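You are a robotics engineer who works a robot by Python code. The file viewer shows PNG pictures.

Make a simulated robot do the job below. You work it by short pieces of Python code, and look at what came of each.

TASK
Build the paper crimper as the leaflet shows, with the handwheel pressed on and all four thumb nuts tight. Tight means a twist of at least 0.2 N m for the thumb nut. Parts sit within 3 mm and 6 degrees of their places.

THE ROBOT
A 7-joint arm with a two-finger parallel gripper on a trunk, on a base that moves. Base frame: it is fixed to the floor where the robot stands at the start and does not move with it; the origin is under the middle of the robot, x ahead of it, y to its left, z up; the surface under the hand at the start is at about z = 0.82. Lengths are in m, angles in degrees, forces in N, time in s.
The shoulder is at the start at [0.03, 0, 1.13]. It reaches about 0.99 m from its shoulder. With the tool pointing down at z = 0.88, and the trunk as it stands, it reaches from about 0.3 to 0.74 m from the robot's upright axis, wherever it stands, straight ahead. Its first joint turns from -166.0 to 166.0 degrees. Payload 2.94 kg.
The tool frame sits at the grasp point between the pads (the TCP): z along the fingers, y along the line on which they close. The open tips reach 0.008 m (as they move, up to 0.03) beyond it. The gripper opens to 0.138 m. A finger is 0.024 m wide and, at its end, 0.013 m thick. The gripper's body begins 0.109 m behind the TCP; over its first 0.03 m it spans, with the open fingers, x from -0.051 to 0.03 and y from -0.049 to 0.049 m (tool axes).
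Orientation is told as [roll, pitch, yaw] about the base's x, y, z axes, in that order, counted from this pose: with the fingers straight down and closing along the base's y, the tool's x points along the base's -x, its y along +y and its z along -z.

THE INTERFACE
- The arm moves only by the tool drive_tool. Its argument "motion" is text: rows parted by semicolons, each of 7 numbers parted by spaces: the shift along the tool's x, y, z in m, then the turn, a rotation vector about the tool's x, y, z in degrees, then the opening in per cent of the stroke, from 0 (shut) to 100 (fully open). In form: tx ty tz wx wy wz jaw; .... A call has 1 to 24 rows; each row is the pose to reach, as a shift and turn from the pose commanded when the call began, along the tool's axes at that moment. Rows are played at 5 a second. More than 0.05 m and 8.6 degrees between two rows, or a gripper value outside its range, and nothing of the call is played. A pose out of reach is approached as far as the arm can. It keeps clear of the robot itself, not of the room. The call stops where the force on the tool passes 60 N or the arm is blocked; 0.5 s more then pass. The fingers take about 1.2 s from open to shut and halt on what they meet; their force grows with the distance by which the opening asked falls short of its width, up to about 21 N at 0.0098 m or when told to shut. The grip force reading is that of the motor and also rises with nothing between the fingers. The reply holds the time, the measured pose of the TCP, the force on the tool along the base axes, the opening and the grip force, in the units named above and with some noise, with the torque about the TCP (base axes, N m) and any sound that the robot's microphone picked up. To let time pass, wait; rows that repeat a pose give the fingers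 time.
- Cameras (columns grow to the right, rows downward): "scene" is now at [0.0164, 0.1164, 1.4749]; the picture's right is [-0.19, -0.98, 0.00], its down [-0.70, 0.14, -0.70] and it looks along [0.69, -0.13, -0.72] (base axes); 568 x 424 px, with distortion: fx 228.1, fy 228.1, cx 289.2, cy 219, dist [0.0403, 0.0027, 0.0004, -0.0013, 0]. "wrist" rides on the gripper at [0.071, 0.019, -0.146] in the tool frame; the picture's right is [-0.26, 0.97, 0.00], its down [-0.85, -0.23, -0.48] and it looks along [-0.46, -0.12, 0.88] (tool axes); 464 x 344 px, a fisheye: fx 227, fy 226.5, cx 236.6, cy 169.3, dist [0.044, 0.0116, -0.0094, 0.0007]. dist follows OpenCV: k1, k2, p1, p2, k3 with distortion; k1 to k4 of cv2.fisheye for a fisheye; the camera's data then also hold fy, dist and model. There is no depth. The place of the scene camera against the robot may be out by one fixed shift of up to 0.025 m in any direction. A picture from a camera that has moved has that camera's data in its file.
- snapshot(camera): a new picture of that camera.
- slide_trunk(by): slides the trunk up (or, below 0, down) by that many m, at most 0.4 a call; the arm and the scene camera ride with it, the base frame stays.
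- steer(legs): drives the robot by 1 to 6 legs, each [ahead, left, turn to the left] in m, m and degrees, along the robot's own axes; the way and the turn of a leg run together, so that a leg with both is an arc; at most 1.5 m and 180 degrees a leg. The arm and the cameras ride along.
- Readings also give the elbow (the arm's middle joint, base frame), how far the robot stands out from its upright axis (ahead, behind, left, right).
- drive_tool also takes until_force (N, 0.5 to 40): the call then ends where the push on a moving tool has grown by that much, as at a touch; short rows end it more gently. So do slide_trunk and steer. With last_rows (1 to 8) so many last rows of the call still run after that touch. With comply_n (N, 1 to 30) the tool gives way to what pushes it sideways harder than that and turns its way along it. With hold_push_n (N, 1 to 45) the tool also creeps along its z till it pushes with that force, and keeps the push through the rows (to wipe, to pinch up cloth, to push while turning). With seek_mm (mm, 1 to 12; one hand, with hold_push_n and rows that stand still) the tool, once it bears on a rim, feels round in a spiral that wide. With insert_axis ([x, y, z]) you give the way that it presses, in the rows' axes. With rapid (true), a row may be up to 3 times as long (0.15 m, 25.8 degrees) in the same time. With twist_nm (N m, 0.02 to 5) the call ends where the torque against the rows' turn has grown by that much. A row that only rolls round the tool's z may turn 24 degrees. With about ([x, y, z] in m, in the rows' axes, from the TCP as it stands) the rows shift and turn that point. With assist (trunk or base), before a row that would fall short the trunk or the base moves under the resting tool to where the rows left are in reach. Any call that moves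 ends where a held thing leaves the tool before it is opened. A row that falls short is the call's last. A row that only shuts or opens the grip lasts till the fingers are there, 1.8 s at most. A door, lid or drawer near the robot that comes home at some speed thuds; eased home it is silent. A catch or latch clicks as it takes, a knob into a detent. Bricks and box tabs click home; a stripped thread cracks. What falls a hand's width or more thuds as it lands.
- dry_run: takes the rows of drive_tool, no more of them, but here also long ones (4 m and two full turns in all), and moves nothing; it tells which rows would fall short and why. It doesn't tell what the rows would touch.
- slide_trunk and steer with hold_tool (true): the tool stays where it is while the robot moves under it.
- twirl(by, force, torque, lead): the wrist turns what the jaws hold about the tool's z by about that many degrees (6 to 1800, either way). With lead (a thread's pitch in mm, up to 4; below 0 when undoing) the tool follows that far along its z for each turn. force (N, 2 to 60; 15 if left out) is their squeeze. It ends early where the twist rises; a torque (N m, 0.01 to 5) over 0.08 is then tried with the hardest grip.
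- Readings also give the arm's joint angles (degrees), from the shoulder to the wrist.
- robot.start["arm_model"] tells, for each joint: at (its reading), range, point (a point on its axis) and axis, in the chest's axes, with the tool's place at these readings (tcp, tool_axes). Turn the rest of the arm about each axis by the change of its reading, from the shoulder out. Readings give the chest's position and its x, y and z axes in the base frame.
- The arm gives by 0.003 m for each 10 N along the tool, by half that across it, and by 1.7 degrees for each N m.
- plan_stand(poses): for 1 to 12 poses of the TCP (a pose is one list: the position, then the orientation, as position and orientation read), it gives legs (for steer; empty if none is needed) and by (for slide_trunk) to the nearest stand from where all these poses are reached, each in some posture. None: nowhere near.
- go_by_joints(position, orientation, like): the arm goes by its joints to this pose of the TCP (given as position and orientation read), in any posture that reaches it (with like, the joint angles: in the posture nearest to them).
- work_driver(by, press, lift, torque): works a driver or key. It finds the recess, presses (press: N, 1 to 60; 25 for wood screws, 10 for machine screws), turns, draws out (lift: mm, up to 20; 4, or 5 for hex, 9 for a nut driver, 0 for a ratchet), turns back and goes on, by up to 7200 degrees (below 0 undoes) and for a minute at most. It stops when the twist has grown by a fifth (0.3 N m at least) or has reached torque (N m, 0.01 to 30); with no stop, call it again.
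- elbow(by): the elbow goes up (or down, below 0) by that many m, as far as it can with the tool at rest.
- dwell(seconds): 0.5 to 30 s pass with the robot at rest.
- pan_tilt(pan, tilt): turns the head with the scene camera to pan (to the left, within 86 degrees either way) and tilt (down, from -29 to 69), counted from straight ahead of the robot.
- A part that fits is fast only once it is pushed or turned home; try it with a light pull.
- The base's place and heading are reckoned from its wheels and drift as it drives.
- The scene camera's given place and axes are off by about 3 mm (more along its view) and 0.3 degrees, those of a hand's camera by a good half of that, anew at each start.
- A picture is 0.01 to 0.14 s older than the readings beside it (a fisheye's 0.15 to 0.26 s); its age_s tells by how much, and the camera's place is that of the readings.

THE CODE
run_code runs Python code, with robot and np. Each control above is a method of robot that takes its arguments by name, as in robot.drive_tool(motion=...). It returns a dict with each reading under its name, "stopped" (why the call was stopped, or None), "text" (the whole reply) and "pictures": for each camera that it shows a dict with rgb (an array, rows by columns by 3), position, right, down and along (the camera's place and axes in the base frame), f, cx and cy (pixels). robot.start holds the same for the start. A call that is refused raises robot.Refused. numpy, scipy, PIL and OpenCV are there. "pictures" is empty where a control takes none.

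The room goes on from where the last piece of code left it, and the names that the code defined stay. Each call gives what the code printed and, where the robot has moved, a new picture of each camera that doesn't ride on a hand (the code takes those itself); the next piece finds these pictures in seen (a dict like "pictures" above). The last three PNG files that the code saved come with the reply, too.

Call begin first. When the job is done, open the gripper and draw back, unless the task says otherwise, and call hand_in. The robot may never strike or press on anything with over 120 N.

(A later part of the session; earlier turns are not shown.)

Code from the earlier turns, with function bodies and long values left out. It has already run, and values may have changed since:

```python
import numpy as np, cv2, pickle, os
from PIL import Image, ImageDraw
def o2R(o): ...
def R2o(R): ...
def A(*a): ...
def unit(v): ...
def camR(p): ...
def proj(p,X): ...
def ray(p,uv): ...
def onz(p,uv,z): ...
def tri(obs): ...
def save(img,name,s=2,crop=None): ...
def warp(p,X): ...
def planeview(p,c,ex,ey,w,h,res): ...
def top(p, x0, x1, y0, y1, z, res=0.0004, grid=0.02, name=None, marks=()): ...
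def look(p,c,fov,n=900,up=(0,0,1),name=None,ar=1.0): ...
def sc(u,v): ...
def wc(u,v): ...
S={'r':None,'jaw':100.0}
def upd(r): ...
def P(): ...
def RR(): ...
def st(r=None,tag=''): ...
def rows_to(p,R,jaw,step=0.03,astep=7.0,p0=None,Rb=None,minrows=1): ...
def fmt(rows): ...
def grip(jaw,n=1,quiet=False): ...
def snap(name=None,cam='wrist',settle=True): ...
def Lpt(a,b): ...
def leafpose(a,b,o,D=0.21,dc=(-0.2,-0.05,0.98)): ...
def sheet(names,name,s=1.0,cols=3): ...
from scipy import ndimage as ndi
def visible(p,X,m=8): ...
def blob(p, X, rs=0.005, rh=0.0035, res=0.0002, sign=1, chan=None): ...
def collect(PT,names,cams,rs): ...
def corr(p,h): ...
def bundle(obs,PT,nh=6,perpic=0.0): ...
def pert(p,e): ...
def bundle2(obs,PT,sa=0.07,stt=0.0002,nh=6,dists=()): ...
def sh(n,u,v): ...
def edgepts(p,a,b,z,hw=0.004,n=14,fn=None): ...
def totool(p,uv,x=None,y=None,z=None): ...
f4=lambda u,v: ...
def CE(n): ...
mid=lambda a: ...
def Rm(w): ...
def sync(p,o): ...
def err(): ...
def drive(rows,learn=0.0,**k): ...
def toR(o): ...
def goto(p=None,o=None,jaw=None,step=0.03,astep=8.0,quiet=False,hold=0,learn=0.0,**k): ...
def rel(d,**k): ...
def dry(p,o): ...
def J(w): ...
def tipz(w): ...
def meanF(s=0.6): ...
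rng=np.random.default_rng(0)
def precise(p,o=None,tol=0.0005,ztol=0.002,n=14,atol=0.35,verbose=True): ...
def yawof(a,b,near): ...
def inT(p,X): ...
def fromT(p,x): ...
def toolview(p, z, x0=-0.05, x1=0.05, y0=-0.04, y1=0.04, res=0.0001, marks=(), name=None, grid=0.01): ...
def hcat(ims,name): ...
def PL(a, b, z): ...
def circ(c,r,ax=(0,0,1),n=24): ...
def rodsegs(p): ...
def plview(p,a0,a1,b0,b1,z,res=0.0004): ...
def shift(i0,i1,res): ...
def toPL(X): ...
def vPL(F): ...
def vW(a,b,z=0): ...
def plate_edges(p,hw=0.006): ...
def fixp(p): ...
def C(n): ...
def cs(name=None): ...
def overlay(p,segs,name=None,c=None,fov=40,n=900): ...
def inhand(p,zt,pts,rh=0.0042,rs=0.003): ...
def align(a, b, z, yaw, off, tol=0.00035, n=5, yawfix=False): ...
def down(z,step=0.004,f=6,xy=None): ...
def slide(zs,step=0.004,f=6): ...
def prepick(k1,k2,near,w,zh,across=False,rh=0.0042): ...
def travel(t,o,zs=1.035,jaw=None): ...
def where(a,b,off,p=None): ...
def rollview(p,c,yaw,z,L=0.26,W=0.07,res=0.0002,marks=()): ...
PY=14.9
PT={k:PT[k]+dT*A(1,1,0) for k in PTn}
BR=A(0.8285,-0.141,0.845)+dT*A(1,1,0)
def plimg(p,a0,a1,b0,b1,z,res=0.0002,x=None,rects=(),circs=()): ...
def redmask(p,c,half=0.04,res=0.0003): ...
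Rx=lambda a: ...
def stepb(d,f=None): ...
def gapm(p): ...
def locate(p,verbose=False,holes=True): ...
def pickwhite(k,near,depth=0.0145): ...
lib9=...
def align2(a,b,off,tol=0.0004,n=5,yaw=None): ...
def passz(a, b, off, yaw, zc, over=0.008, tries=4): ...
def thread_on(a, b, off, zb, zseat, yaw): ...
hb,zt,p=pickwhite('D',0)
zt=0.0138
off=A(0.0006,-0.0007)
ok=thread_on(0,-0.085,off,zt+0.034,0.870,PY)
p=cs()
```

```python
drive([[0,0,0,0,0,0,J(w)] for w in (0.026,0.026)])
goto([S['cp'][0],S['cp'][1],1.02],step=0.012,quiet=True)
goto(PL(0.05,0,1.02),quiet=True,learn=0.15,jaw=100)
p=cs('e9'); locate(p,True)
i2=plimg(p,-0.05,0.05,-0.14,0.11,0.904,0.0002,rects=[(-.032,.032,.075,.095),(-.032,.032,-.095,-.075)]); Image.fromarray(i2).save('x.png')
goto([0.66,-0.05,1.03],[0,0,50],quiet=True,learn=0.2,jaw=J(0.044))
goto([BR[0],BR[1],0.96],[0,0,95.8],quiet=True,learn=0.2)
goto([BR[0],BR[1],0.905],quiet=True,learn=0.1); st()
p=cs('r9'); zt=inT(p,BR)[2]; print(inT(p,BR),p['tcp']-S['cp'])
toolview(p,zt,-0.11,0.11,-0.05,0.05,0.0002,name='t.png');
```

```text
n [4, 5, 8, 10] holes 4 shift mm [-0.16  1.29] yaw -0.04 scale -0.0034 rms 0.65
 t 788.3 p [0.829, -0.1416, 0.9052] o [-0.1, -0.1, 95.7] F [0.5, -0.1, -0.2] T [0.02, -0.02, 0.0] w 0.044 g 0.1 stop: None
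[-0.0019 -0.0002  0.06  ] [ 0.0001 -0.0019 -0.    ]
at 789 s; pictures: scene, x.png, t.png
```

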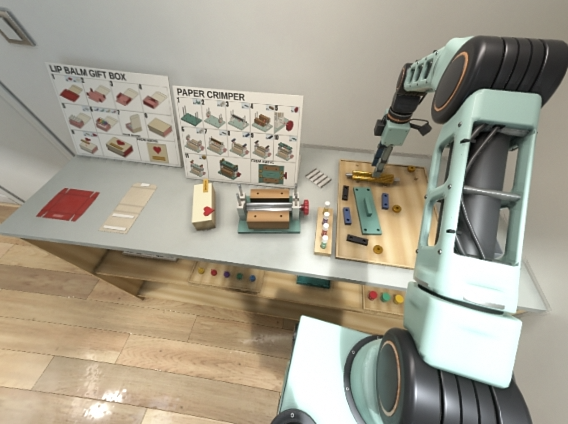

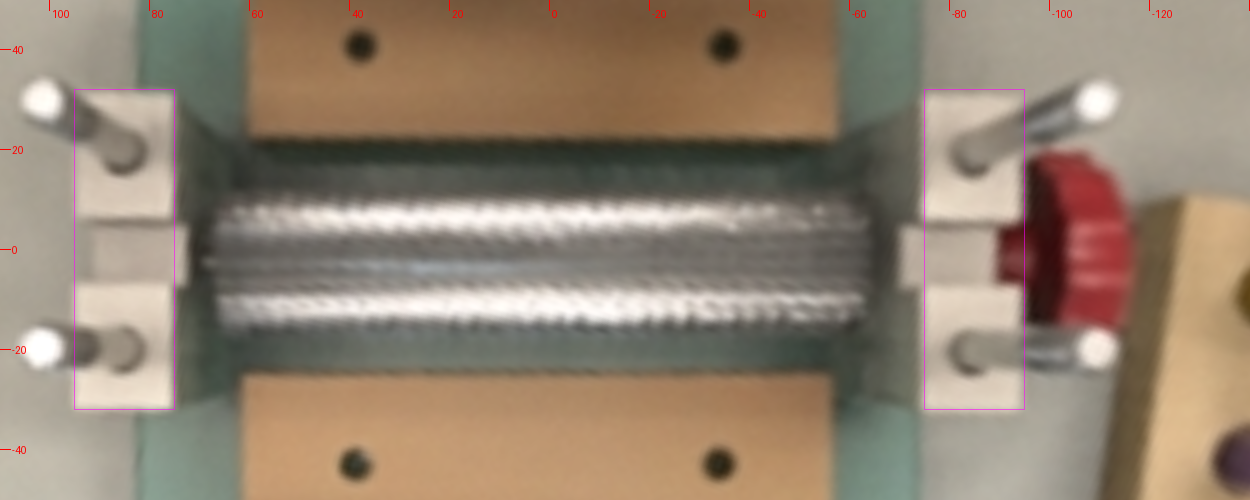

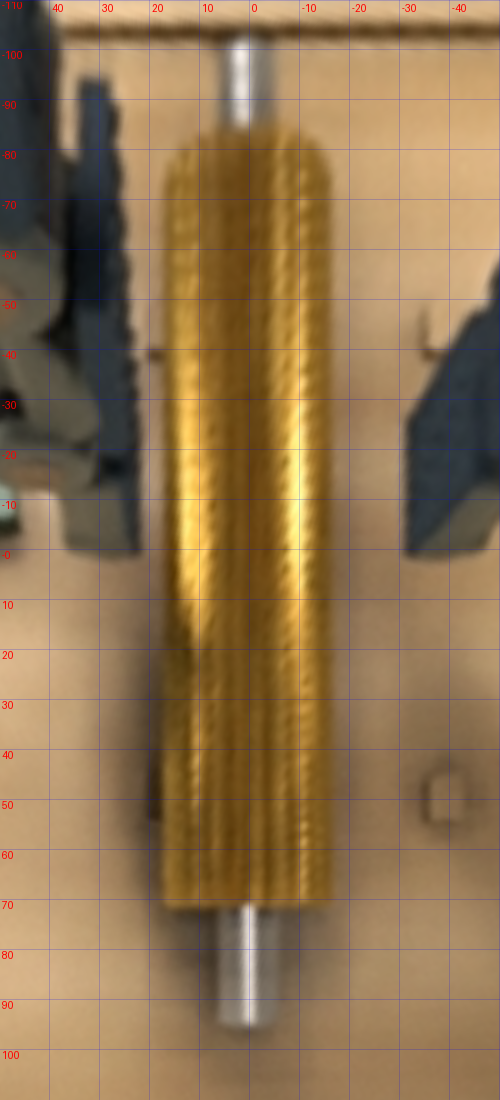

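```python
d=p['R']@A(-0.001,0.0011,0); rel(d*A(1,1,0),quiet=True)
r=rel([0,0,-0.039],step=0.003,until_force=4)
if not r['stopped']:
    p=cs('r10'); zt=p['tcp'][2]-0.845; print('axis in tool z',zt,P())
    grip(0,2)
    rel([0,0,0.012],step=0.003); print(meanF(),S['r']['wrist_torque'])
    rel([0,0,0.03],step=0.01); print(meanF(),S['r']['wrist_torque'])
    p=cs('r11'); toolview(p,0.021,-0.11,0.11,-0.05,0.05,0.0002,name='t.png');
```

```text
t 792.5 p [0.8283, -0.1394, 0.8655] o [-0.1, -0.1, 95.7] F [-0.3, -0.3, 0.3] T [0.02, 0.06, 0.0] w 0.044 g 0.1 stop: None
axis in tool z 0.020130160496740768 [ 0.8282 -0.1393  0.8652]
grip t 794.0 p [0.8283, -0.1394, 0.8652] o [-0.1, -0.1, 95.7] F [0.3, 0.5, 0.7] T [0.01, 0.02, 0.03] w 0.0326 g 21.2 stop: None
   > mean force: [0.08, 0.21, 0.05]
 t 795.4 p [0.8291, -0.14, 0.8773] o [-0.1, -0.1, 95.7] F [1.2, 0.0, -3.2] T [0.0, 0.03, -0.01] w 0.0326 g 20.8 stop: None
[-0.31  0.11 -3.52] [0.02, 0.04, 0.01]
 t 797.2 p [0.8283, -0.1408, 0.9086] o [-0.1, -0.1, 95.7] F [0.3, 0.0, -4.6] T [0.0, -0.01, 0.0] w 0.0326 g 21.0 stop: None
[-0.06  0.45 -3.73] [-0.01, -0.01, -0.02]
at 798 s; pictures: scene, t.png
```

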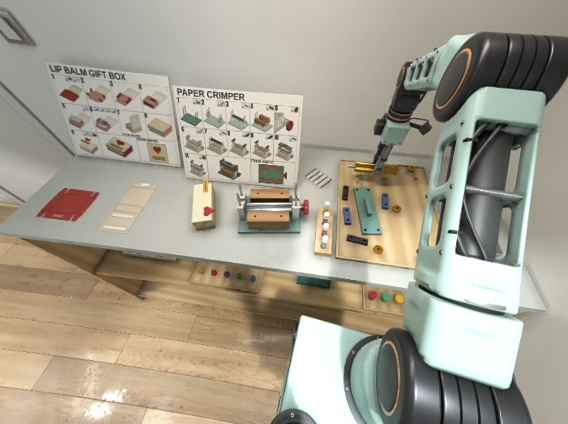

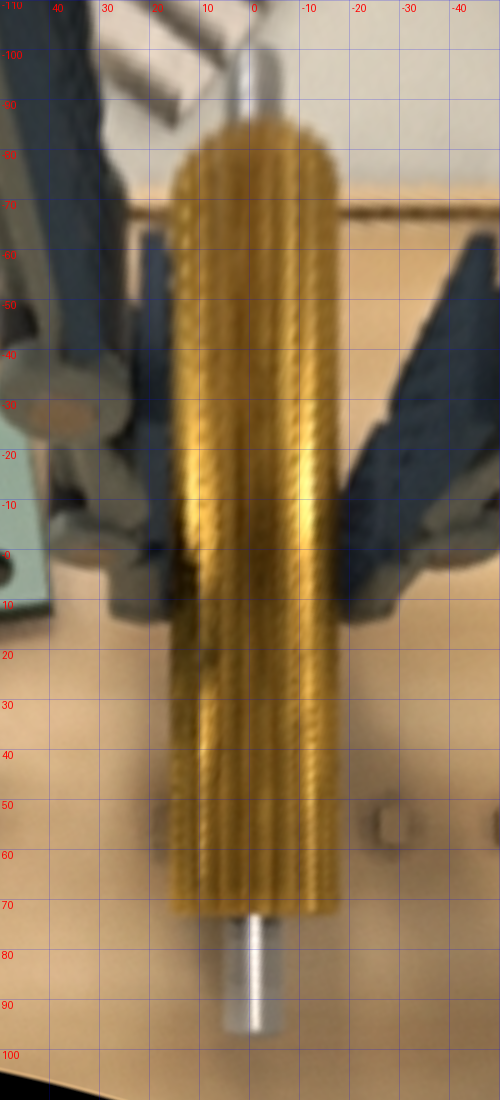

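```python
goto([0.80,-0.135,0.98],quiet=True,step=0.015,learn=0.1)
goto([0.63,-0.10,1.03],[0,0,PY+90],quiet=True,step=0.02,learn=0.3)
goto(PL(0,0,1.03),quiet=True,step=0.02,learn=0.3)
offR=A(0.0,-0.0009)
p=align2(0,0,offR,tol=0.001,n=3,yaw=PY+90)
s,F=down(0.947,0.005,4)
p=align2(0,0,offR,tol=0.0005,n=4,yaw=PY+90); locate(p,True)
i1=toolview(p,0.0205,-0.11,0.11,-0.05,0.05,0.00025)
i2=toolview(p,p['tcp'][2]-0.904,-0.11,0.11,-0.05,0.05,0.00025)
hcat([i1,i2],'t.png')
```

```text
align2 0 [ 0.21 -1.25] yaw 0.24 z 1.0298 tilt [-0.1 -0.2]
  align2 1 [-0.89 -0.18] yaw -0.14 z 1.0291 tilt [0.  0.1]
  down 0.947 at 0.9459 F [ 0.2 -0.1 -3.4] T [ 0.    0.01 -0.01] w 0.0326 
  align2 0 [-0.56 -0.12] yaw -0.04 z 0.9467 tilt [0.  0.1]
  align2 1 [-0.32 -0.23] yaw -0.22 z 0.9467 tilt [0.1 0.1]
n [4, 6, 0, 6] holes 2 shift mm [0.47 0.17] yaw 0.07 scale -0.0017 rms 1.29
at 813 s; pictures: scene, t.png
```

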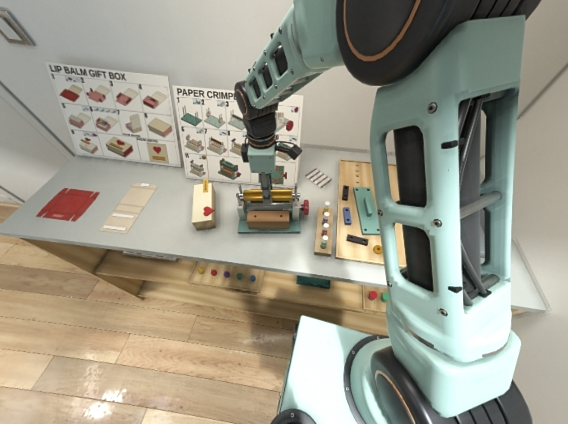

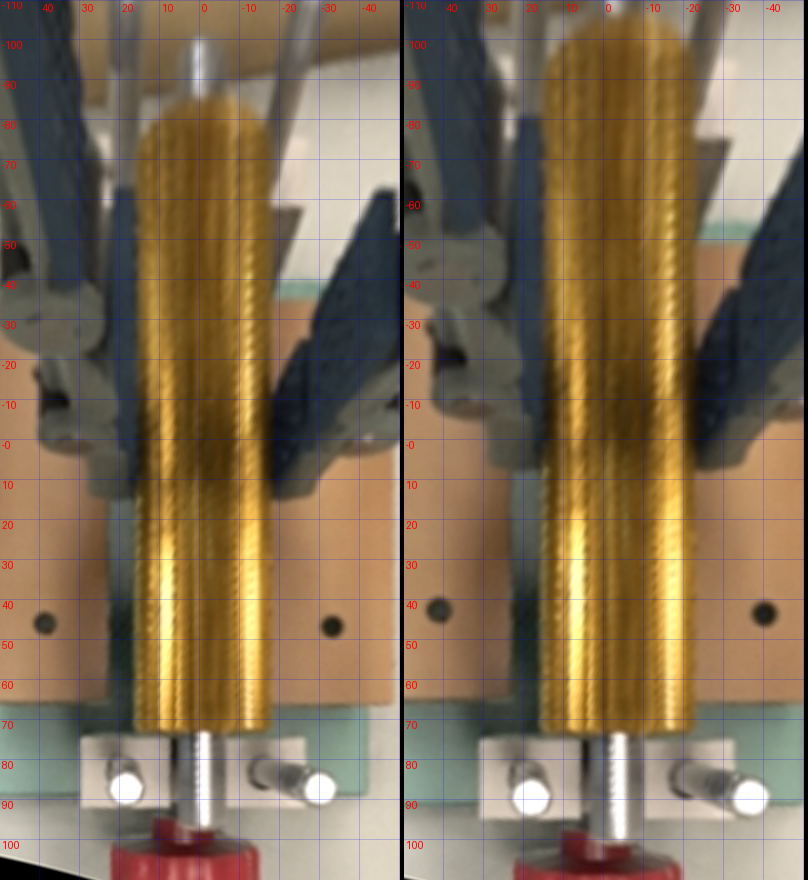

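```python
s,F=down(0.934,0.001,4)
if not s: s,F=down(0.913,0.001,5)
p=cs('r12'); e=where(0,0,offR,p)
toolview(p,p['tcp'][2]-0.904,-0.11,0.11,-0.05,0.05,0.00025,name='t.png');
```

```text
down 0.934 at 0.9335 F [ 0.1 -0.1 -3.8] T [-0.01 -0.04 -0.01] w 0.0326 
 t 820.9 p [0.5824, 0.1815, 0.9185] o [0.0, 0.0, 104.9] F [0.6, 0.2, -2.4] T [0.05, 0.01, 0.04] w 0.0326 g 21.6 stop: stopped in row 19: the force on the tool changed by as much as was asked; the commanded pose now lies on the row's line, as far along as the tool got
  down 0.913 at 0.9185 F [-0.2 -0.  -2.7] T [0.03 0.01 0.02] w 0.0326 STOP
  where [-0.22 -0.13] yaw 89.9 z 0.9189
at 822 s; pictures: scene, t.png
```

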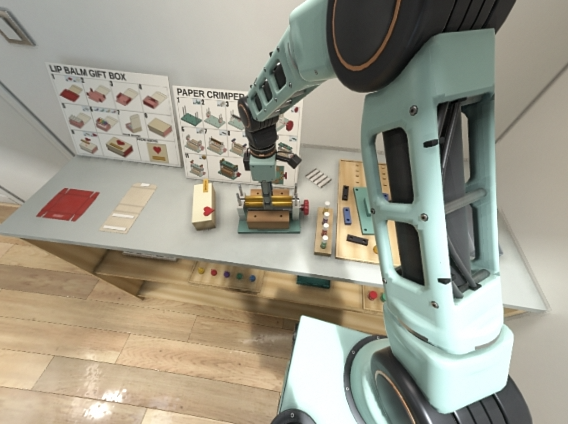

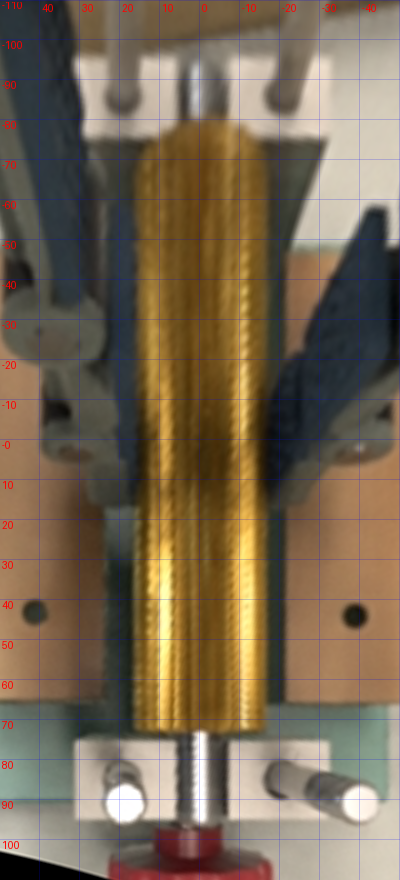

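```python
rel([0,0,-0.0005],quiet=True)
grip(J(0.044),2,quiet=True)
rel([0,0,0.10],step=0.015,quiet=True)
def pickflat(k,near,ztop,depth,wopen=0.074,sign=1):
    m,ya,p,hs=prepick(k+'1',k+'2',near,wopen,ztop+0.046,across=True)
    c=hs.mean(0); d=p['R']@A(c[0],c[1]+0.0005,0)
    dy=np.degrees(np.arctan2(-(hs[0]-hs[1])[0],(hs[0]-hs[1])[1])); dy=(dy+90)%180-90
    goto(S['cp']+d*A(1,1,0),Rm([0,0,-dy*0.7])@S['cR'],quiet=True)
    zt=0.0289-depth
    r=rel([0,0,-((c[2]+S['cp'][2]-ztop)/2-zt)],step=0.003,until_force=3.5,quiet=True)
    if r['stopped']: return None
    p=cs(); zt=(p['tcp'][2]+P()[2]+S['cp'][2])/3-ztop; print('top in tool z',zt,'dy',dy)
    grip(0,2)
    rel([0,0,0.03],step=0.008,quiet=True)
    p=cs('h'+k); hb=inhand(p,zt,[(0,0.02),(0,-0.02)])
    return hb,zt,p
goto([0.64,-0.05,1.03],quiet=True,learn=0.2)
hb,zt,p=pickflat('V',90,0.8425,0.010)
toolview(p,zt,-0.025,0.03,-0.05,0.05,res=0.0001,name='t.png');
```

```text
mid [ 0.731  -0.1933  0.8426] yaw 92.09100738569751 cam tcp-cmd [ 0.8 -2.7  0.9]
V1 [ -1.6 -18.9  47. ] 9.1
V2 [-1.5 20.8 46.7] 9.4
top in tool z 0.019058150591565015 dy -0.046653984719455366
grip t 834.5 p [0.7286, -0.1915, 0.8619] o [-0.2, 0.2, 92.1] F [0.0, -0.2, -0.5] T [-0.02, 0.01, 0.0] w 0.0641 g 20.9 stop: None
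   > mean force: [-0.29, -0.05, 0.24]
  hole [-1.11 19.17] dia 7.9 con 73
  hole [ -0.49 -21.12] dia 7.9 con 50
at 836 s; pictures: scene, t.png
```

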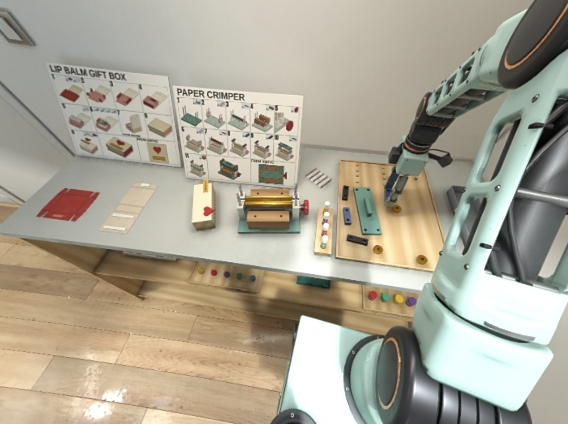

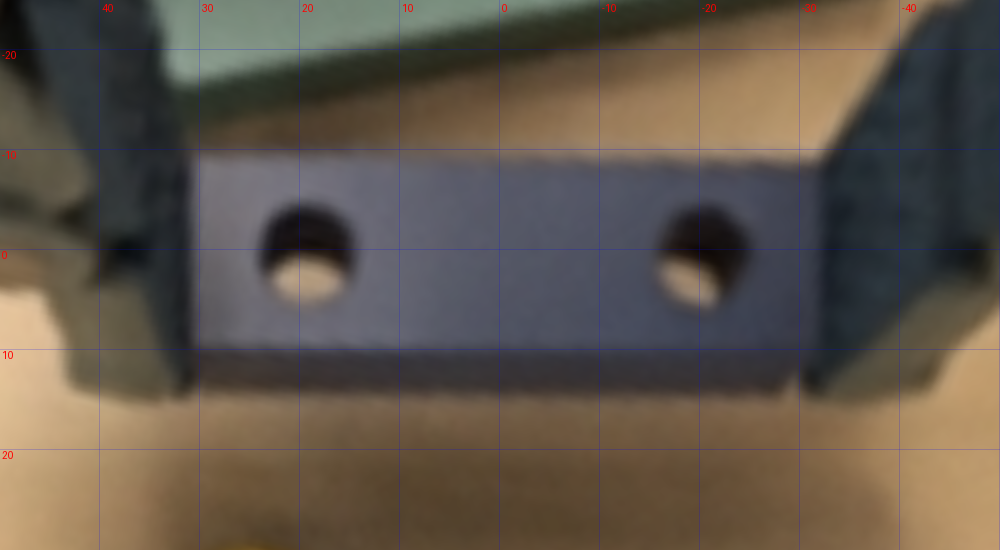

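```python
off=A(0.00045,-0.0006)
ok=thread_on(0,0.085,off,zt+0.014,0.904,PY+90+0.35); print(ok)
p=cs(); locate(p,True); overlay(p,[],'t.png',PL(0,0.07,0.90),60,700);
```

```text
travel err (array([-0.082 ,  0.344 , -1.0694]), array([-0.0223,  0.082 , -0.0425]))
  align2 0 [-1.56 -1.79] yaw 0.05 z 0.9929 tilt [0.1 0. ]
  align2 1 [-0.92 -0.9 ] yaw 0.08 z 0.9931 tilt [-0.1 -0.1]
  align2 2 [0.49 0.31] yaw 0.08 z 0.9925 tilt [0.1 0. ]
  align2 3 [0.55 0.27] yaw 0.05 z 0.9925 tilt [0.1 0. ]
  down 0.981058150591565 at 0.9809 F [ 0.1 -0.1 -0.6] T [-0.01  0.03 -0.02] w 0.0641 
  down 0.9730581505915651 at 0.9719 F [ 0.2  0.4 -0.4] T [-0.03  0.02 -0.03] w 0.0641 
  align2 0 [0.08 0.32] yaw 0.08 z 0.972 tilt [0.1 0. ]
 t 853.8 p [0.5606, 0.2635, 0.9689] o [0.1, 0.0, 105.2] F [-0.4, 0.4, 0.8] T [0.01, -0.01, -0.01] w 0.0641 g 20.7 stop: stopped in row 7: the force on the tool changed by as much as was asked; the commanded pose now lies on the row's line, as far along as the tool got
  down 0.9620581505915651 at 0.9689 F [-0.1  0.1  0.4] T [-0.01 -0.02  0.04] w 0.0641 STOP
  align2 0 [-0.04  0.26] yaw 0.1 z 0.972 tilt [ 0. -0.]
  down 0.9620581505915651 at 0.9646 F [-0.  -0.1  0. ] T [-0.02 -0.04 -0.02] w 0.0641 
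  down 0.9420581505915651 at 0.9426 F [-0.   0.  -0.2] T [-0.01  0.01 -0.01] w 0.0641 
 t 862.7 p [0.5587, 0.2628, 0.9375] o [0.1, 0.0, 105.2] F [0.5, 1.6, 0.3] T [-0.01, -0.01, 0.0] w 0.0641 g 20.5 stop: stopped in row 9: the force on the tool changed by as much as was asked; the commanded pose now lies on the row's line, as far along as the tool got
  down 0.931058150591565 at 0.9375 F [-0.1 -0.2  0.4] T [-0.01 -0.02 -0.02] w 0.0641 STOP
underside at 0.9044 expected 0.904
True
n [3, 2, 4, 0] holes 3 shift mm [ 0.27 -0.68] yaw -0.22 scale -0.0041 rms 0.72
at 864 s; pictures: scene, t.png
```

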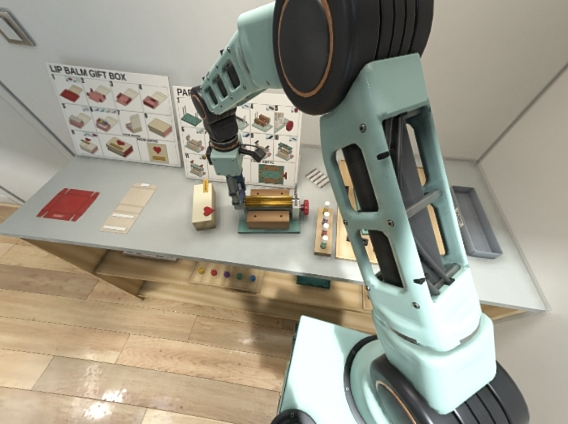

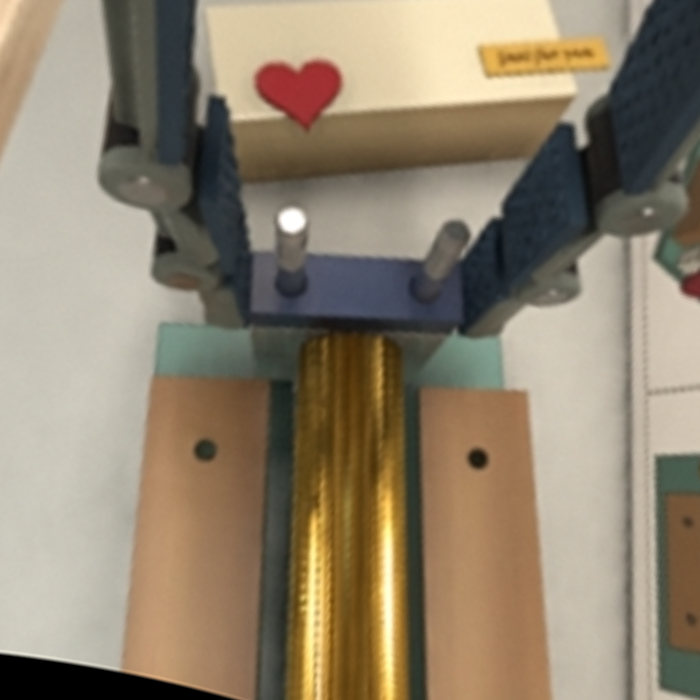

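```python
grip(J(0.076),2,quiet=True)
goto([S['cp'][0],S['cp'][1],1.02],step=0.015,quiet=True)
goto([0.60,0.05,1.03],[0,0,15],quiet=True,learn=0.2)
hb,zt,p=pickflat('U',-90,0.8425,0.010)
def flatpose(p,zt,L=0.028):
    ys=np.linspace(-L,L,15); far=[];near=[]
    for y in ys:
        im=planeview(p,fromT(p,[0,y,zt]),p['R'][:,0],p['R'][:,1],0.036,0.003,0.0001).astype(float).mean(0)
        g=np.abs(np.gradient(ndi.gaussian_filter1d(im,4,axis=0),axis=0)).sum(1)
        far.append((g[50:110].argmax()+50+.5)*0.0001-0.018)
    c=np.polyfit(ys,far,1); print('far edge',round(c[1]*1000,2),'yaw',round(-np.degrees(c[0]),2)); return c
flatpose(C('hV'),0.019); flatpose(p,zt)
toolview(p,zt,-0.025,0.03,-0.05,0.05,res=0.0001,name='t.png');
```

```text
mid [ 0.6348 -0.0733  0.8424] yaw -77.314154408364 cam tcp-cmd [ 0.6 -1.6  1.8]
U1 [ 2.3 18.8 47.8] 9.5
U2 [  2.1 -21.3  47.9] 8.8
top in tool z 0.01889278399966776 dy -0.23398421319747342
grip t 878.1 p [0.6336, -0.0716, 0.8626] o [-0.1, -0.3, -77.1] F [0.6, 0.8, -0.4] T [0.0, 0.0, 0.03] w 0.064 g 21.0 stop: None
   > mean force: [-0.05, -0.27, 0.17]
  hole [-0.96 19.56] dia 8.0 con 25
  hole [ -0.28 -22.01] dia 7.6 con 29
far edge -9.28 yaw 0.33
far edge -9.17 yaw 0.05
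at 880 s; pictures: scene, t.png
```

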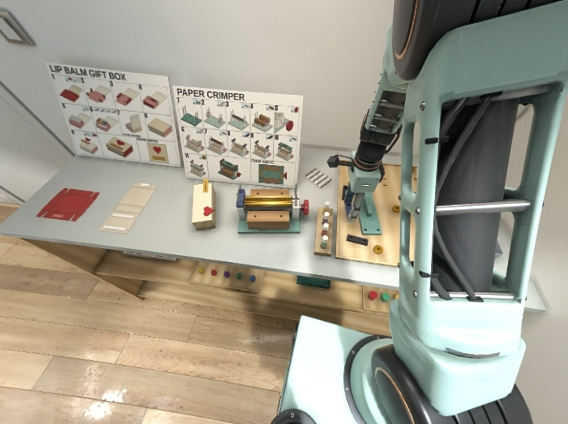

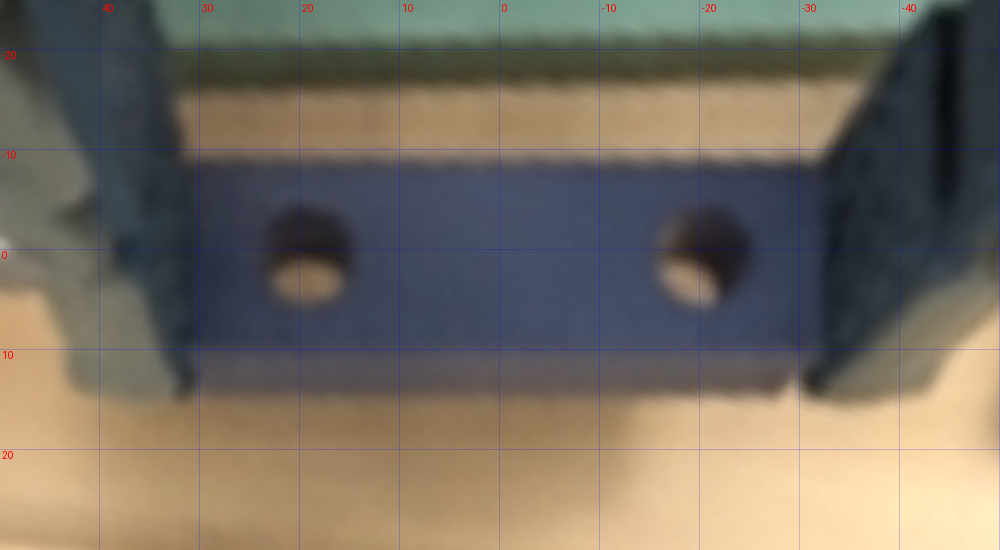

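```python
off=A(0.00055,-0.0006)
ok=thread_on(0,-0.085,off,zt+0.014,0.904,PY-90+0.1); print(ok)
p=cs(); locate(p,True); overlay(p,[],'t.png',PL(0,-0.07,0.90),60,700)
hcat([top(C(n),0.52,0.58,-0.16,-0.07,0.836,0.0002,0.01) for n in ('f1','f4','f6')],'x.png')
hcat([top(C(n),0.69,0.78,-0.09,-0.03,0.836,0.0002,0.01) for n in ('f2','f3','f4','r3','c4')],'y.png')
```

```text
travel err (array([1.3361, 0.4598, 0.5161]), array([ 0.0662, -0.2463,  0.085 ]))
  align2 0 [ 0.7  -2.12] yaw 0.15 z 0.9935 tilt [0.2 0.1]
  align2 1 [-0.46  0.36] yaw 0.17 z 0.9941 tilt [ 0.3 -0. ]
  align2 2 [-0.43  0.3 ] yaw 0.15 z 0.9941 tilt [ 0.3 -0. ]
  align2 3 [-0.47 -1.  ] yaw 0.15 z 0.9939 tilt [0.3 0. ]
  down 0.9808927839996677 at 0.9818 F [-0.2  1.2 -0.2] T [ 0.01  0.01 -0.05] w 0.064 
  down 0.9728927839996678 at 0.9732 F [ 0.2  0.4 -0.7] T [ 0.04  0.02 -0.03] w 0.064 
  align2 0 [0.01 0.31] yaw 0.13 z 0.9732 tilt [ 0.3 -0. ]
 t 895.5 p [0.603, 0.0988, 0.9697] o [0.3, 0.1, -74.9] F [0.1, 1.6, 0.2] T [0.02, 0.04, -0.04] w 0.064 g 21.5 stop: stopped in row 8: the force on the tool changed by as much as was asked; the commanded pose now lies on the row's line, as far along as the tool got
  down 0.9618927839996678 at 0.9697 F [0.2 0.9 0.7] T [ 0.04  0.02 -0.05] w 0.064 STOP
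  align2 0 [0.32 0.15] yaw 0.03 z 0.9725 tilt [0.3 0.1]
  align2 1 [0.25 0.15] yaw 0.02 z 0.9725 tilt [0.3 0.1]
 t 899.9 p [0.6027, 0.0989, 0.9698] o [0.3, 0.1, -75.0] F [-0.8, 1.8, 0.1] T [0.08, 0.0, -0.09] w 0.064 g 20.6 stop: stopped in row 7: the force on the tool changed by as much as was asked; the commanded pose now lies on the row's line, as far along as the tool got
  down 0.9618927839996678 at 0.9698 F [0.1 2.2 0.3] T [ 0.04  0.02 -0.04] w 0.064 STOP
  align2 0 [-0.7  -0.02] yaw 0.04 z 0.9721 tilt [0.3 0.2]
  align2 1 [-0.72 -0.02] yaw 0.04 z 0.9721 tilt [0.3 0.2]
  align2 2 [-0.22 -0.02] yaw 0.07 z 0.972 tilt [0.2 0.2]
 t 904.5 p [0.6037, 0.0984, 0.9703] o [0.3, 0.1, -74.9] F [-0.2, 2.7, 0.5] T [0.06, 0.05, -0.07] w 0.064 g 21.0 stop: stopped in row 5: the force on the tool changed by as much as was asked; the commanded pose now lies on the row's line, as far along as the tool got
  down 0.9618927839996678 at 0.9703 F [0.6 2.5 0.2] T [ 0.07  0.01 -0.08] w 0.064 STOP
  align2 0 [ 0.76 -0.05] yaw 0.06 z 0.9717 tilt [0.4 0.2]
  align2 1 [ 0.02 -0.07] yaw 0.06 z 0.9726 tilt [0.4 0.2]
 t 908.8 p [0.6031, 0.0992, 0.9696] o [0.3, 0.0, -74.9] F [0.3, 0.9, 0.8] T [0.02, 0.03, 0.02] w 0.064 g 20.6 stop: stopped in row 6: the force on the tool changed by as much as was asked; the commanded pose now lies on the row's line, as far along as the tool got
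  down 0.9618927839996678 at 0.9696 F [-0.1  2.1  0. ] T [ 0.05 -0.03 -0.09] w 0.064 STOP
False
n [3, 3, 0, 9] holes 3 shift mm [ 0.71 -0.03] yaw 0.12 scale -0.0038 rms 0.78
at 910 s; pictures: scene, t.png, x.png, y.png
```

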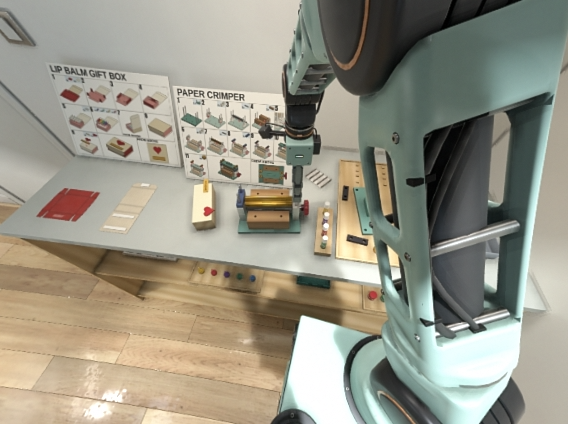

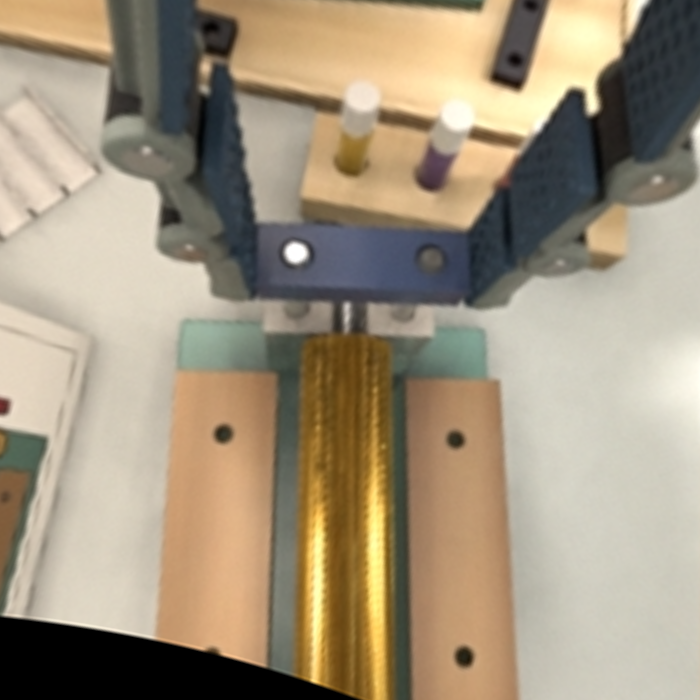

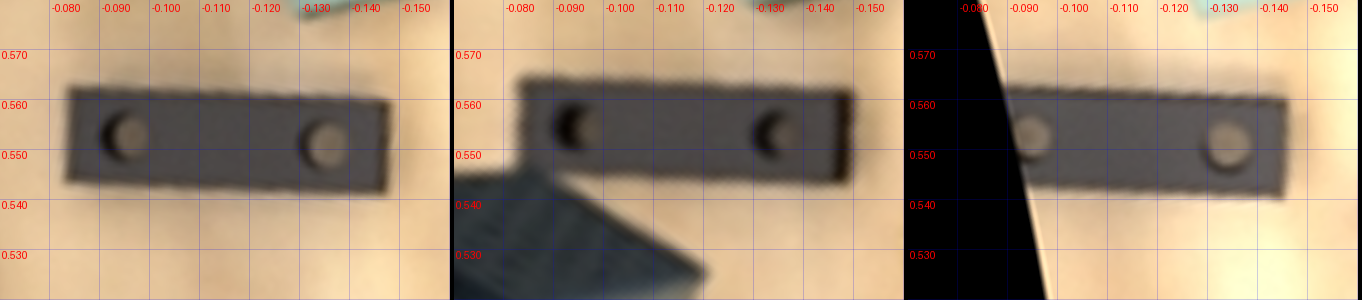

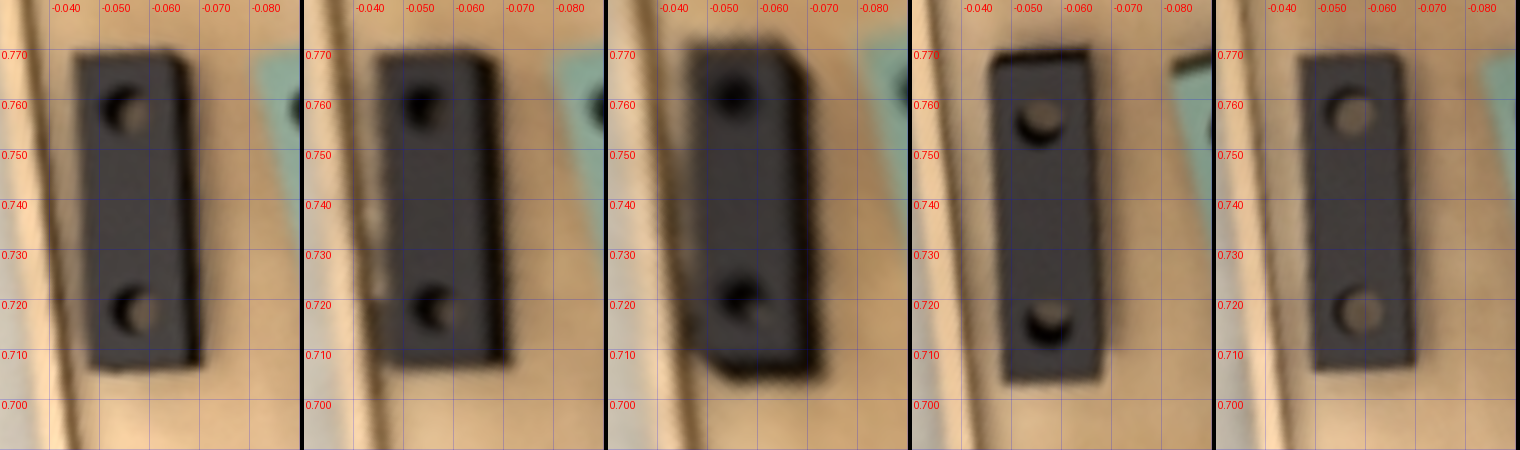

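```python
p=cs('x1'); i1=toolview(p,zt,-0.02,0.025,-0.04,0.04,res=0.0001)
goto(S['cp']+vW(0,0.0014),Rm([0,0,-0.3])@S['cR'],quiet=True)
F=meanF(1.0); print(vPL(F),S['r']['wrist_torque']); p=cs('x2'); where(0,-0.085,off,p); i2=toolview(p,zt,-0.02,0.025,-0.04,0.04,res=0.0001)
s,F=down(0.936+zt+0.014-0.007,0.001,3.5)
Image.fromarray(np.vstack([i1,i2])).save('t.png')
```

```text
[ 0.0489  0.1836 -0.3   ] [0.02, 0.0, 0.02]
  where [0.04 0.58] yaw -90.17 z 0.9724
  down 0.9618927839996678 at 0.9618 F [-0.4  0.1 -0.2] T [-0.01  0.03 -0.02] w 0.064
at 916 s; pictures: scene, t.png
```

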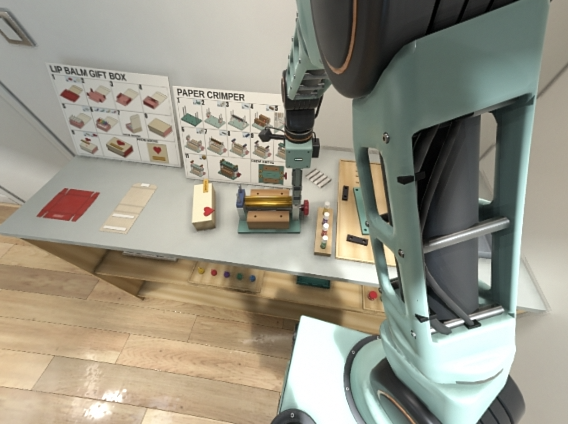

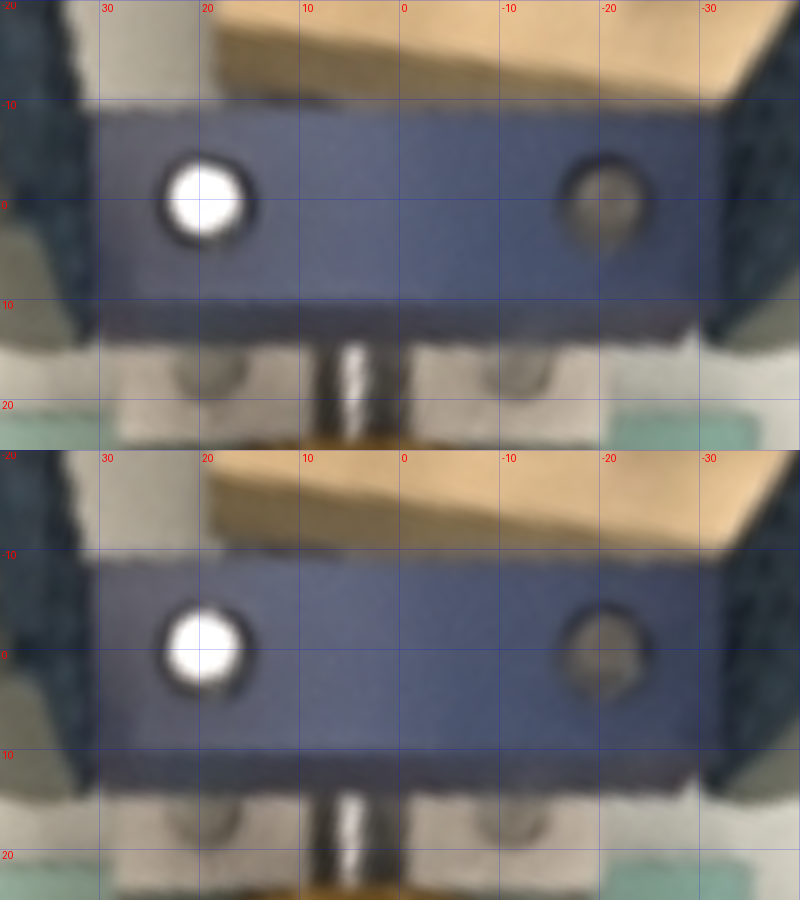

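```python
ok=slide([0.904+zt+0.014+0.005])
s,F=down(0.904+zt+0.014-0.006,0.001,4); print('underside',P()[2]-zt-0.014)
lib10=r'''
def ease(n=3,th=0.7):
    for i in range(n):
        F=meanF(0.9); T=S['r']['wrist_torque']
        if np.hypot(F[0],F[1])<th: return i>0
        d=F[:2]/np.linalg.norm(F[:2])*min(0.0012,0.0005+0.0002*np.linalg.norm(F[:2]))
        dy=np.clip(T[2]*3,-0.25,0.25) if abs(T[2])>0.05 else 0
        goto(S['cp']+A(d[0],d[1],0),Rm([0,0,dy])@S['cR'],quiet=True); print('  ease',vPL(F).round(1),T,'->',(vPL(np.r_[d,0])*1000).round(2),dy)
    return True
def passz(a,b,off,yaw,zc,over=0.008,tries=5):
    for k in range(tries):
        if not ease():
            align2(a,b,off+(0 if k<2 else rng.normal(0,0.0003,2)),yaw=yaw,tol=0.00045,n=4); ease()
        s,F=down(zc-over,0.001,3.5)
        if not s: return True
        rel([0,0,0.0025],quiet=True)
    return False
'''
open('/workdir/lib10.py','w').write(lib10); exec(lib10)
if s and abs(P()[2]-zt-0.014-0.904)<0.003:
    grip(J(0.076),2,quiet=True)
    goto([S['cp'][0],S['cp'][1],1.02],step=0.015,quiet=True)
    PT['K1']=A(0.5528,-0.0952,0.8363); PT['K2']=A(0.5512,-0.1345,0.8363)
    PT['L1']=A(0.7575,-0.0555,0.8363); PT['L2']=A(0.7175,-0.0570,0.8363)
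    m=mid('K'); ya=yawof(PT['K1'],PT['K2'],90)-90
    goto([m[0],m[1],1.02],[0,0,ya],quiet=True,learn=0.2,jaw=J(0.074))
    goto([m[0],m[1],0.88],quiet=True,learn=0.1)
    p=cs('pk'); print(inT(p,m),p['tcp']-S['cp'],ya)
    toolview(p,inT(p,m)[2],-0.025,0.04,-0.07,0.07,res=0.00012,name='t.png',grid=0.005);
```

```text
down 0.9418927839996678 at 0.9416 F [-0.1  0.6 -0.5] T [0.03 0.04 0.03] w 0.064 
 t 920.6 p [0.603, 0.0971, 0.937] o [0.0, 0.1, -75.2] F [0.4, 0.9, 0.4] T [-0.02, -0.03, 0.01] w 0.064 g 21.2 stop: stopped in row 8: the force on the tool changed by as much as was asked; the commanded pose now lies on the row's line, as far along as the tool got
  down 0.9308927839996678 at 0.937 F [-0.2  0.   0.3] T [ 0.03 -0.01 -0.01] w 0.064 STOP
underside 0.9041072160003323
[-0.0005  0.002   0.0441] [-0.0005 -0.0019  0.0002] -2.3313650867345075
at 928 s; pictures: scene, t.png
```

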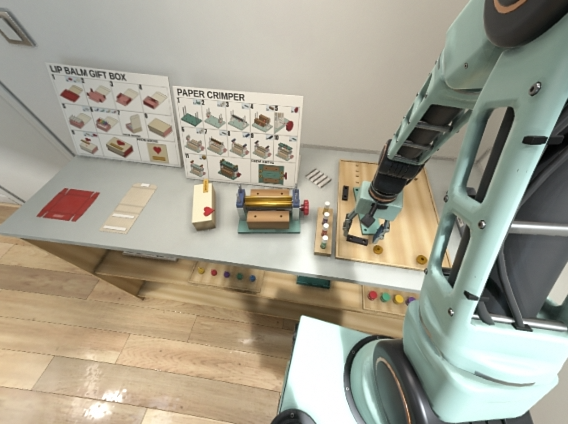

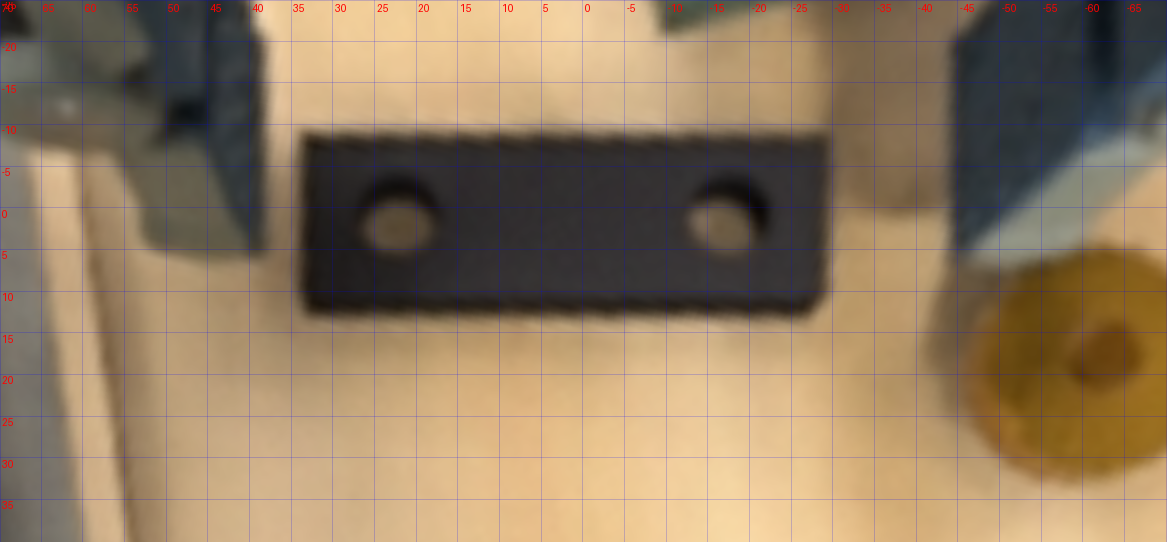

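```python
def pickpad(p,c,xin=0.0,dy=0.0):
    d=p['R']@A(c[0]-xin,c[1]+0.0005,0)
    goto(S['cp']+d*A(1,1,0),Rm([0,0,-dy])@S['cR'],quiet=True,jaw=J(0.070),hold=2)
    s,F=down(0.861,0.003,3)
    if s: return None
    s,F=down(0.853,0.0007,2.5)
    if not s or P()[2]>0.859: return None
    rel([0,0,0.0015],quiet=True)
    p=cs(); zt=(p['tcp'][2]+P()[2]+S['cp'][2])/3-0.8363; print('top in tool z',zt)
    grip(0,2)
    rel([0,0,0.03],step=0.008,quiet=True)
    return zt,cs('hp')
zt,p=pickpad(p,A(0.00085,0.0023),0.0015)
flatpose(p,zt)
toolview(p,zt,-0.025,0.03,-0.05,0.05,res=0.0001,name='t.png',grid=0.005);
```

```text
down 0.861 at 0.8615 F [-0.   0.1  0. ] T [-0.01  0.    0.  ] w 0.0698 
 t 933.6 p [0.5519, -0.1126, 0.8553] o [0.1, 0.1, -2.3] F [0.2, 0.3, 0.1] T [0.01, 0.01, -0.04] w 0.0698 g 0.1 stop: stopped in row 10: the force on the tool changed by as much as was asked; the commanded pose now lies on the row's line, as far along as the tool got
  down 0.853 at 0.8553 F [-0.5 -0.3  0.3] T [0.03 0.01 0.  ] w 0.0698 STOP
top in tool z 0.020591279777852023
grip t 936.0 p [0.553, -0.1134, 0.8574] o [0.1, 0.1, -2.3] F [0.0, -0.3, 0.1] T [-0.01, 0.03, 0.01] w 0.0639 g 21.1 stop: None
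   > mean force: [-0.01, 0.14, 0.07]
far edge -10.4 yaw -1.59
at 938 s; pictures: scene, t.png
```

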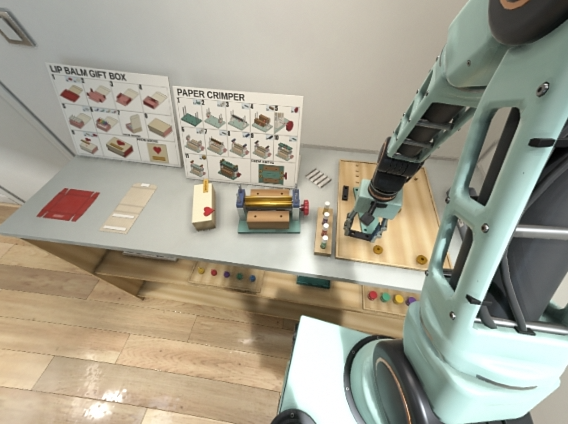

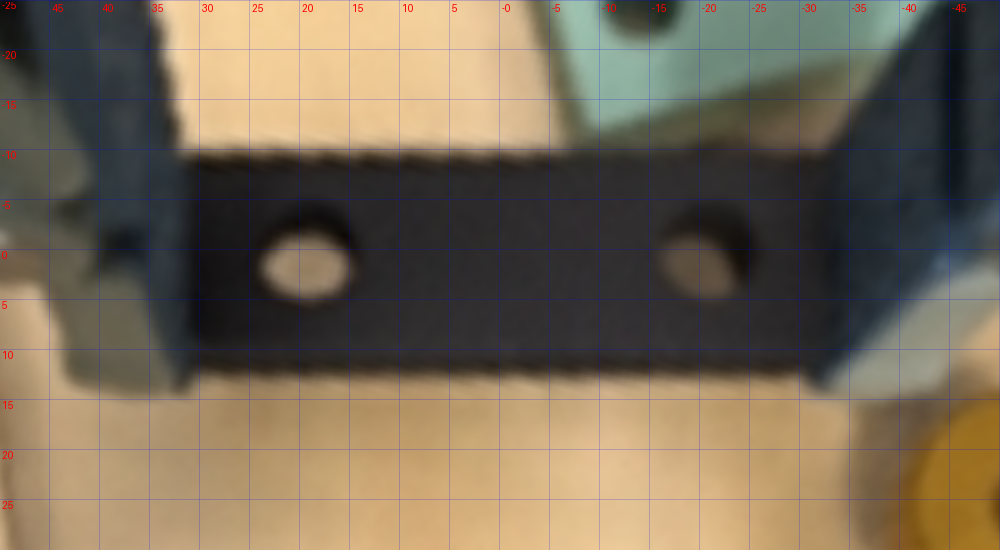

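```python
off=A(0.0001,-0.0006)
ok=thread_on(0,0.085,off,0.0293,0.918,PY+90+0.05); print(ok)
p=cs(); locate(p,True); overlay(p,[],'t.png',PL(0,0.07,0.91),60,700);
```

```text
travel err (array([-0.585 ,  1.1383, -2.465 ]), array([-0.1642, -0.0439,  0.0425]))
  align2 0 [-1.34 -2.25] yaw 0.09 z 0.9898 tilt [-0.1  0.1]
  align2 1 [-0.11  0.37] yaw 0.13 z 0.9898 tilt [-0.1  0. ]
  down 0.9773 at 0.9762 F [-0.3 -0.1 -0.2] T [ 0.01 -0.07 -0.02] w 0.0639 
  down 0.9693 at 0.9695 F [ 0.   0.2 -0.4] T [ 0.01 -0.02  0.  ] w 0.0639 
  align2 0 [0.1  0.22] yaw 0.13 z 0.97 tilt [0.  0.2]
 t 957.0 p [0.5601, 0.2631, 0.9645] o [-0.1, 0.2, 104.9] F [0.3, 0.6, 0.7] T [-0.03, 0.02, 0.02] w 0.0639 g 21.1 stop: stopped in row 9: the force on the tool changed by as much as was asked; the commanded pose now lies on the row's line, as far along as the tool got
  down 0.9583 at 0.9645 F [ 0.2 -0.2  0.2] T [ 0.02 -0.01  0.  ] w 0.0639 STOP
  align2 0 [-0.01 -0.64] yaw 0.14 z 0.967 tilt [-0.1  0.1]
  align2 1 [ 0.09 -0.2 ] yaw 0.16 z 0.967 tilt [-0.1  0.1]
  down 0.9583 at 0.9587 F [-2.3 -0.1  0.9] T [0.05 0.09 0.01] w 0.0639 
  down 0.9523 at 0.9516 F [ 0.4 -0.1 -0.2] T [-0.01  0.03 -0.01] w 0.0639 
 t 967.9 p [0.5594, 0.2633, 0.9472] o [-0.1, 0.2, 104.9] F [0.6, -0.1, 0.4] T [0.0, 0.0, 0.03] w 0.0639 g 20.9 stop: stopped in row 9: the force on the tool changed by as much as was asked; the commanded pose now lies on the row's line, as far along as the tool got
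  down 0.9413 at 0.9472 F [0.1 0.  0. ] T [-0.01  0.   -0.01] w 0.0639 STOP
underside at 0.9179 expected 0.918
True
n [3, 2, 5, 0] holes 3 shift mm [ 0.52 -0.58] yaw -0.17 scale -0.0057 rms 0.61
at 969 s; pictures: scene, t.png
```

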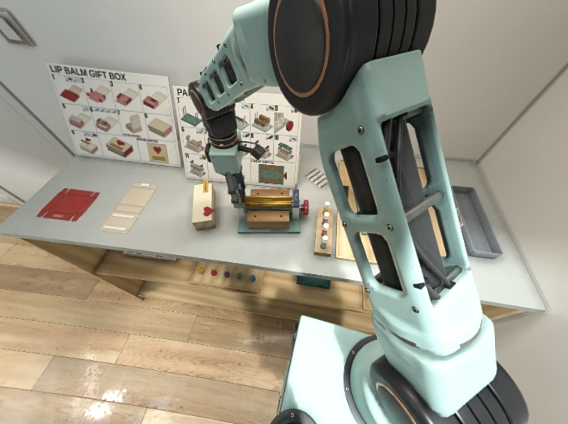

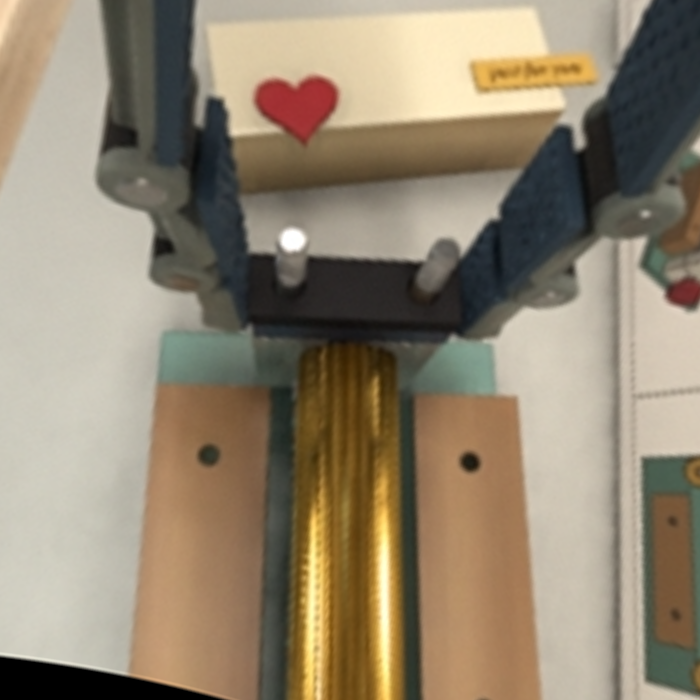

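```python
grip(J(0.076),2,quiet=True)
goto([S['cp'][0],S['cp'][1],1.02],step=0.015,quiet=True)
goto([0.62,0.03,1.03],[0,0,10],quiet=True,learn=0.2)
m=mid('L'); ya=yawof(PT['L1'],PT['L2'],0)-90
goto([m[0],m[1],1.0],[0,0,ya],quiet=True,learn=0.2,jaw=J(0.074))
goto([m[0],m[1],0.88],quiet=True,learn=0.1)
p=cs('pl'); print(inT(p,m),p['tcp']-S['cp'],ya)
toolview(p,inT(p,m)[2],-0.025,0.04,-0.07,0.07,res=0.00012,name='t.png',grid=0.005);
```

```text
[ 0.0014 -0.0007  0.0437] [ 0.001  -0.0015  0.0001] -87.8524145717015
at 979 s; pictures: scene, t.png
```

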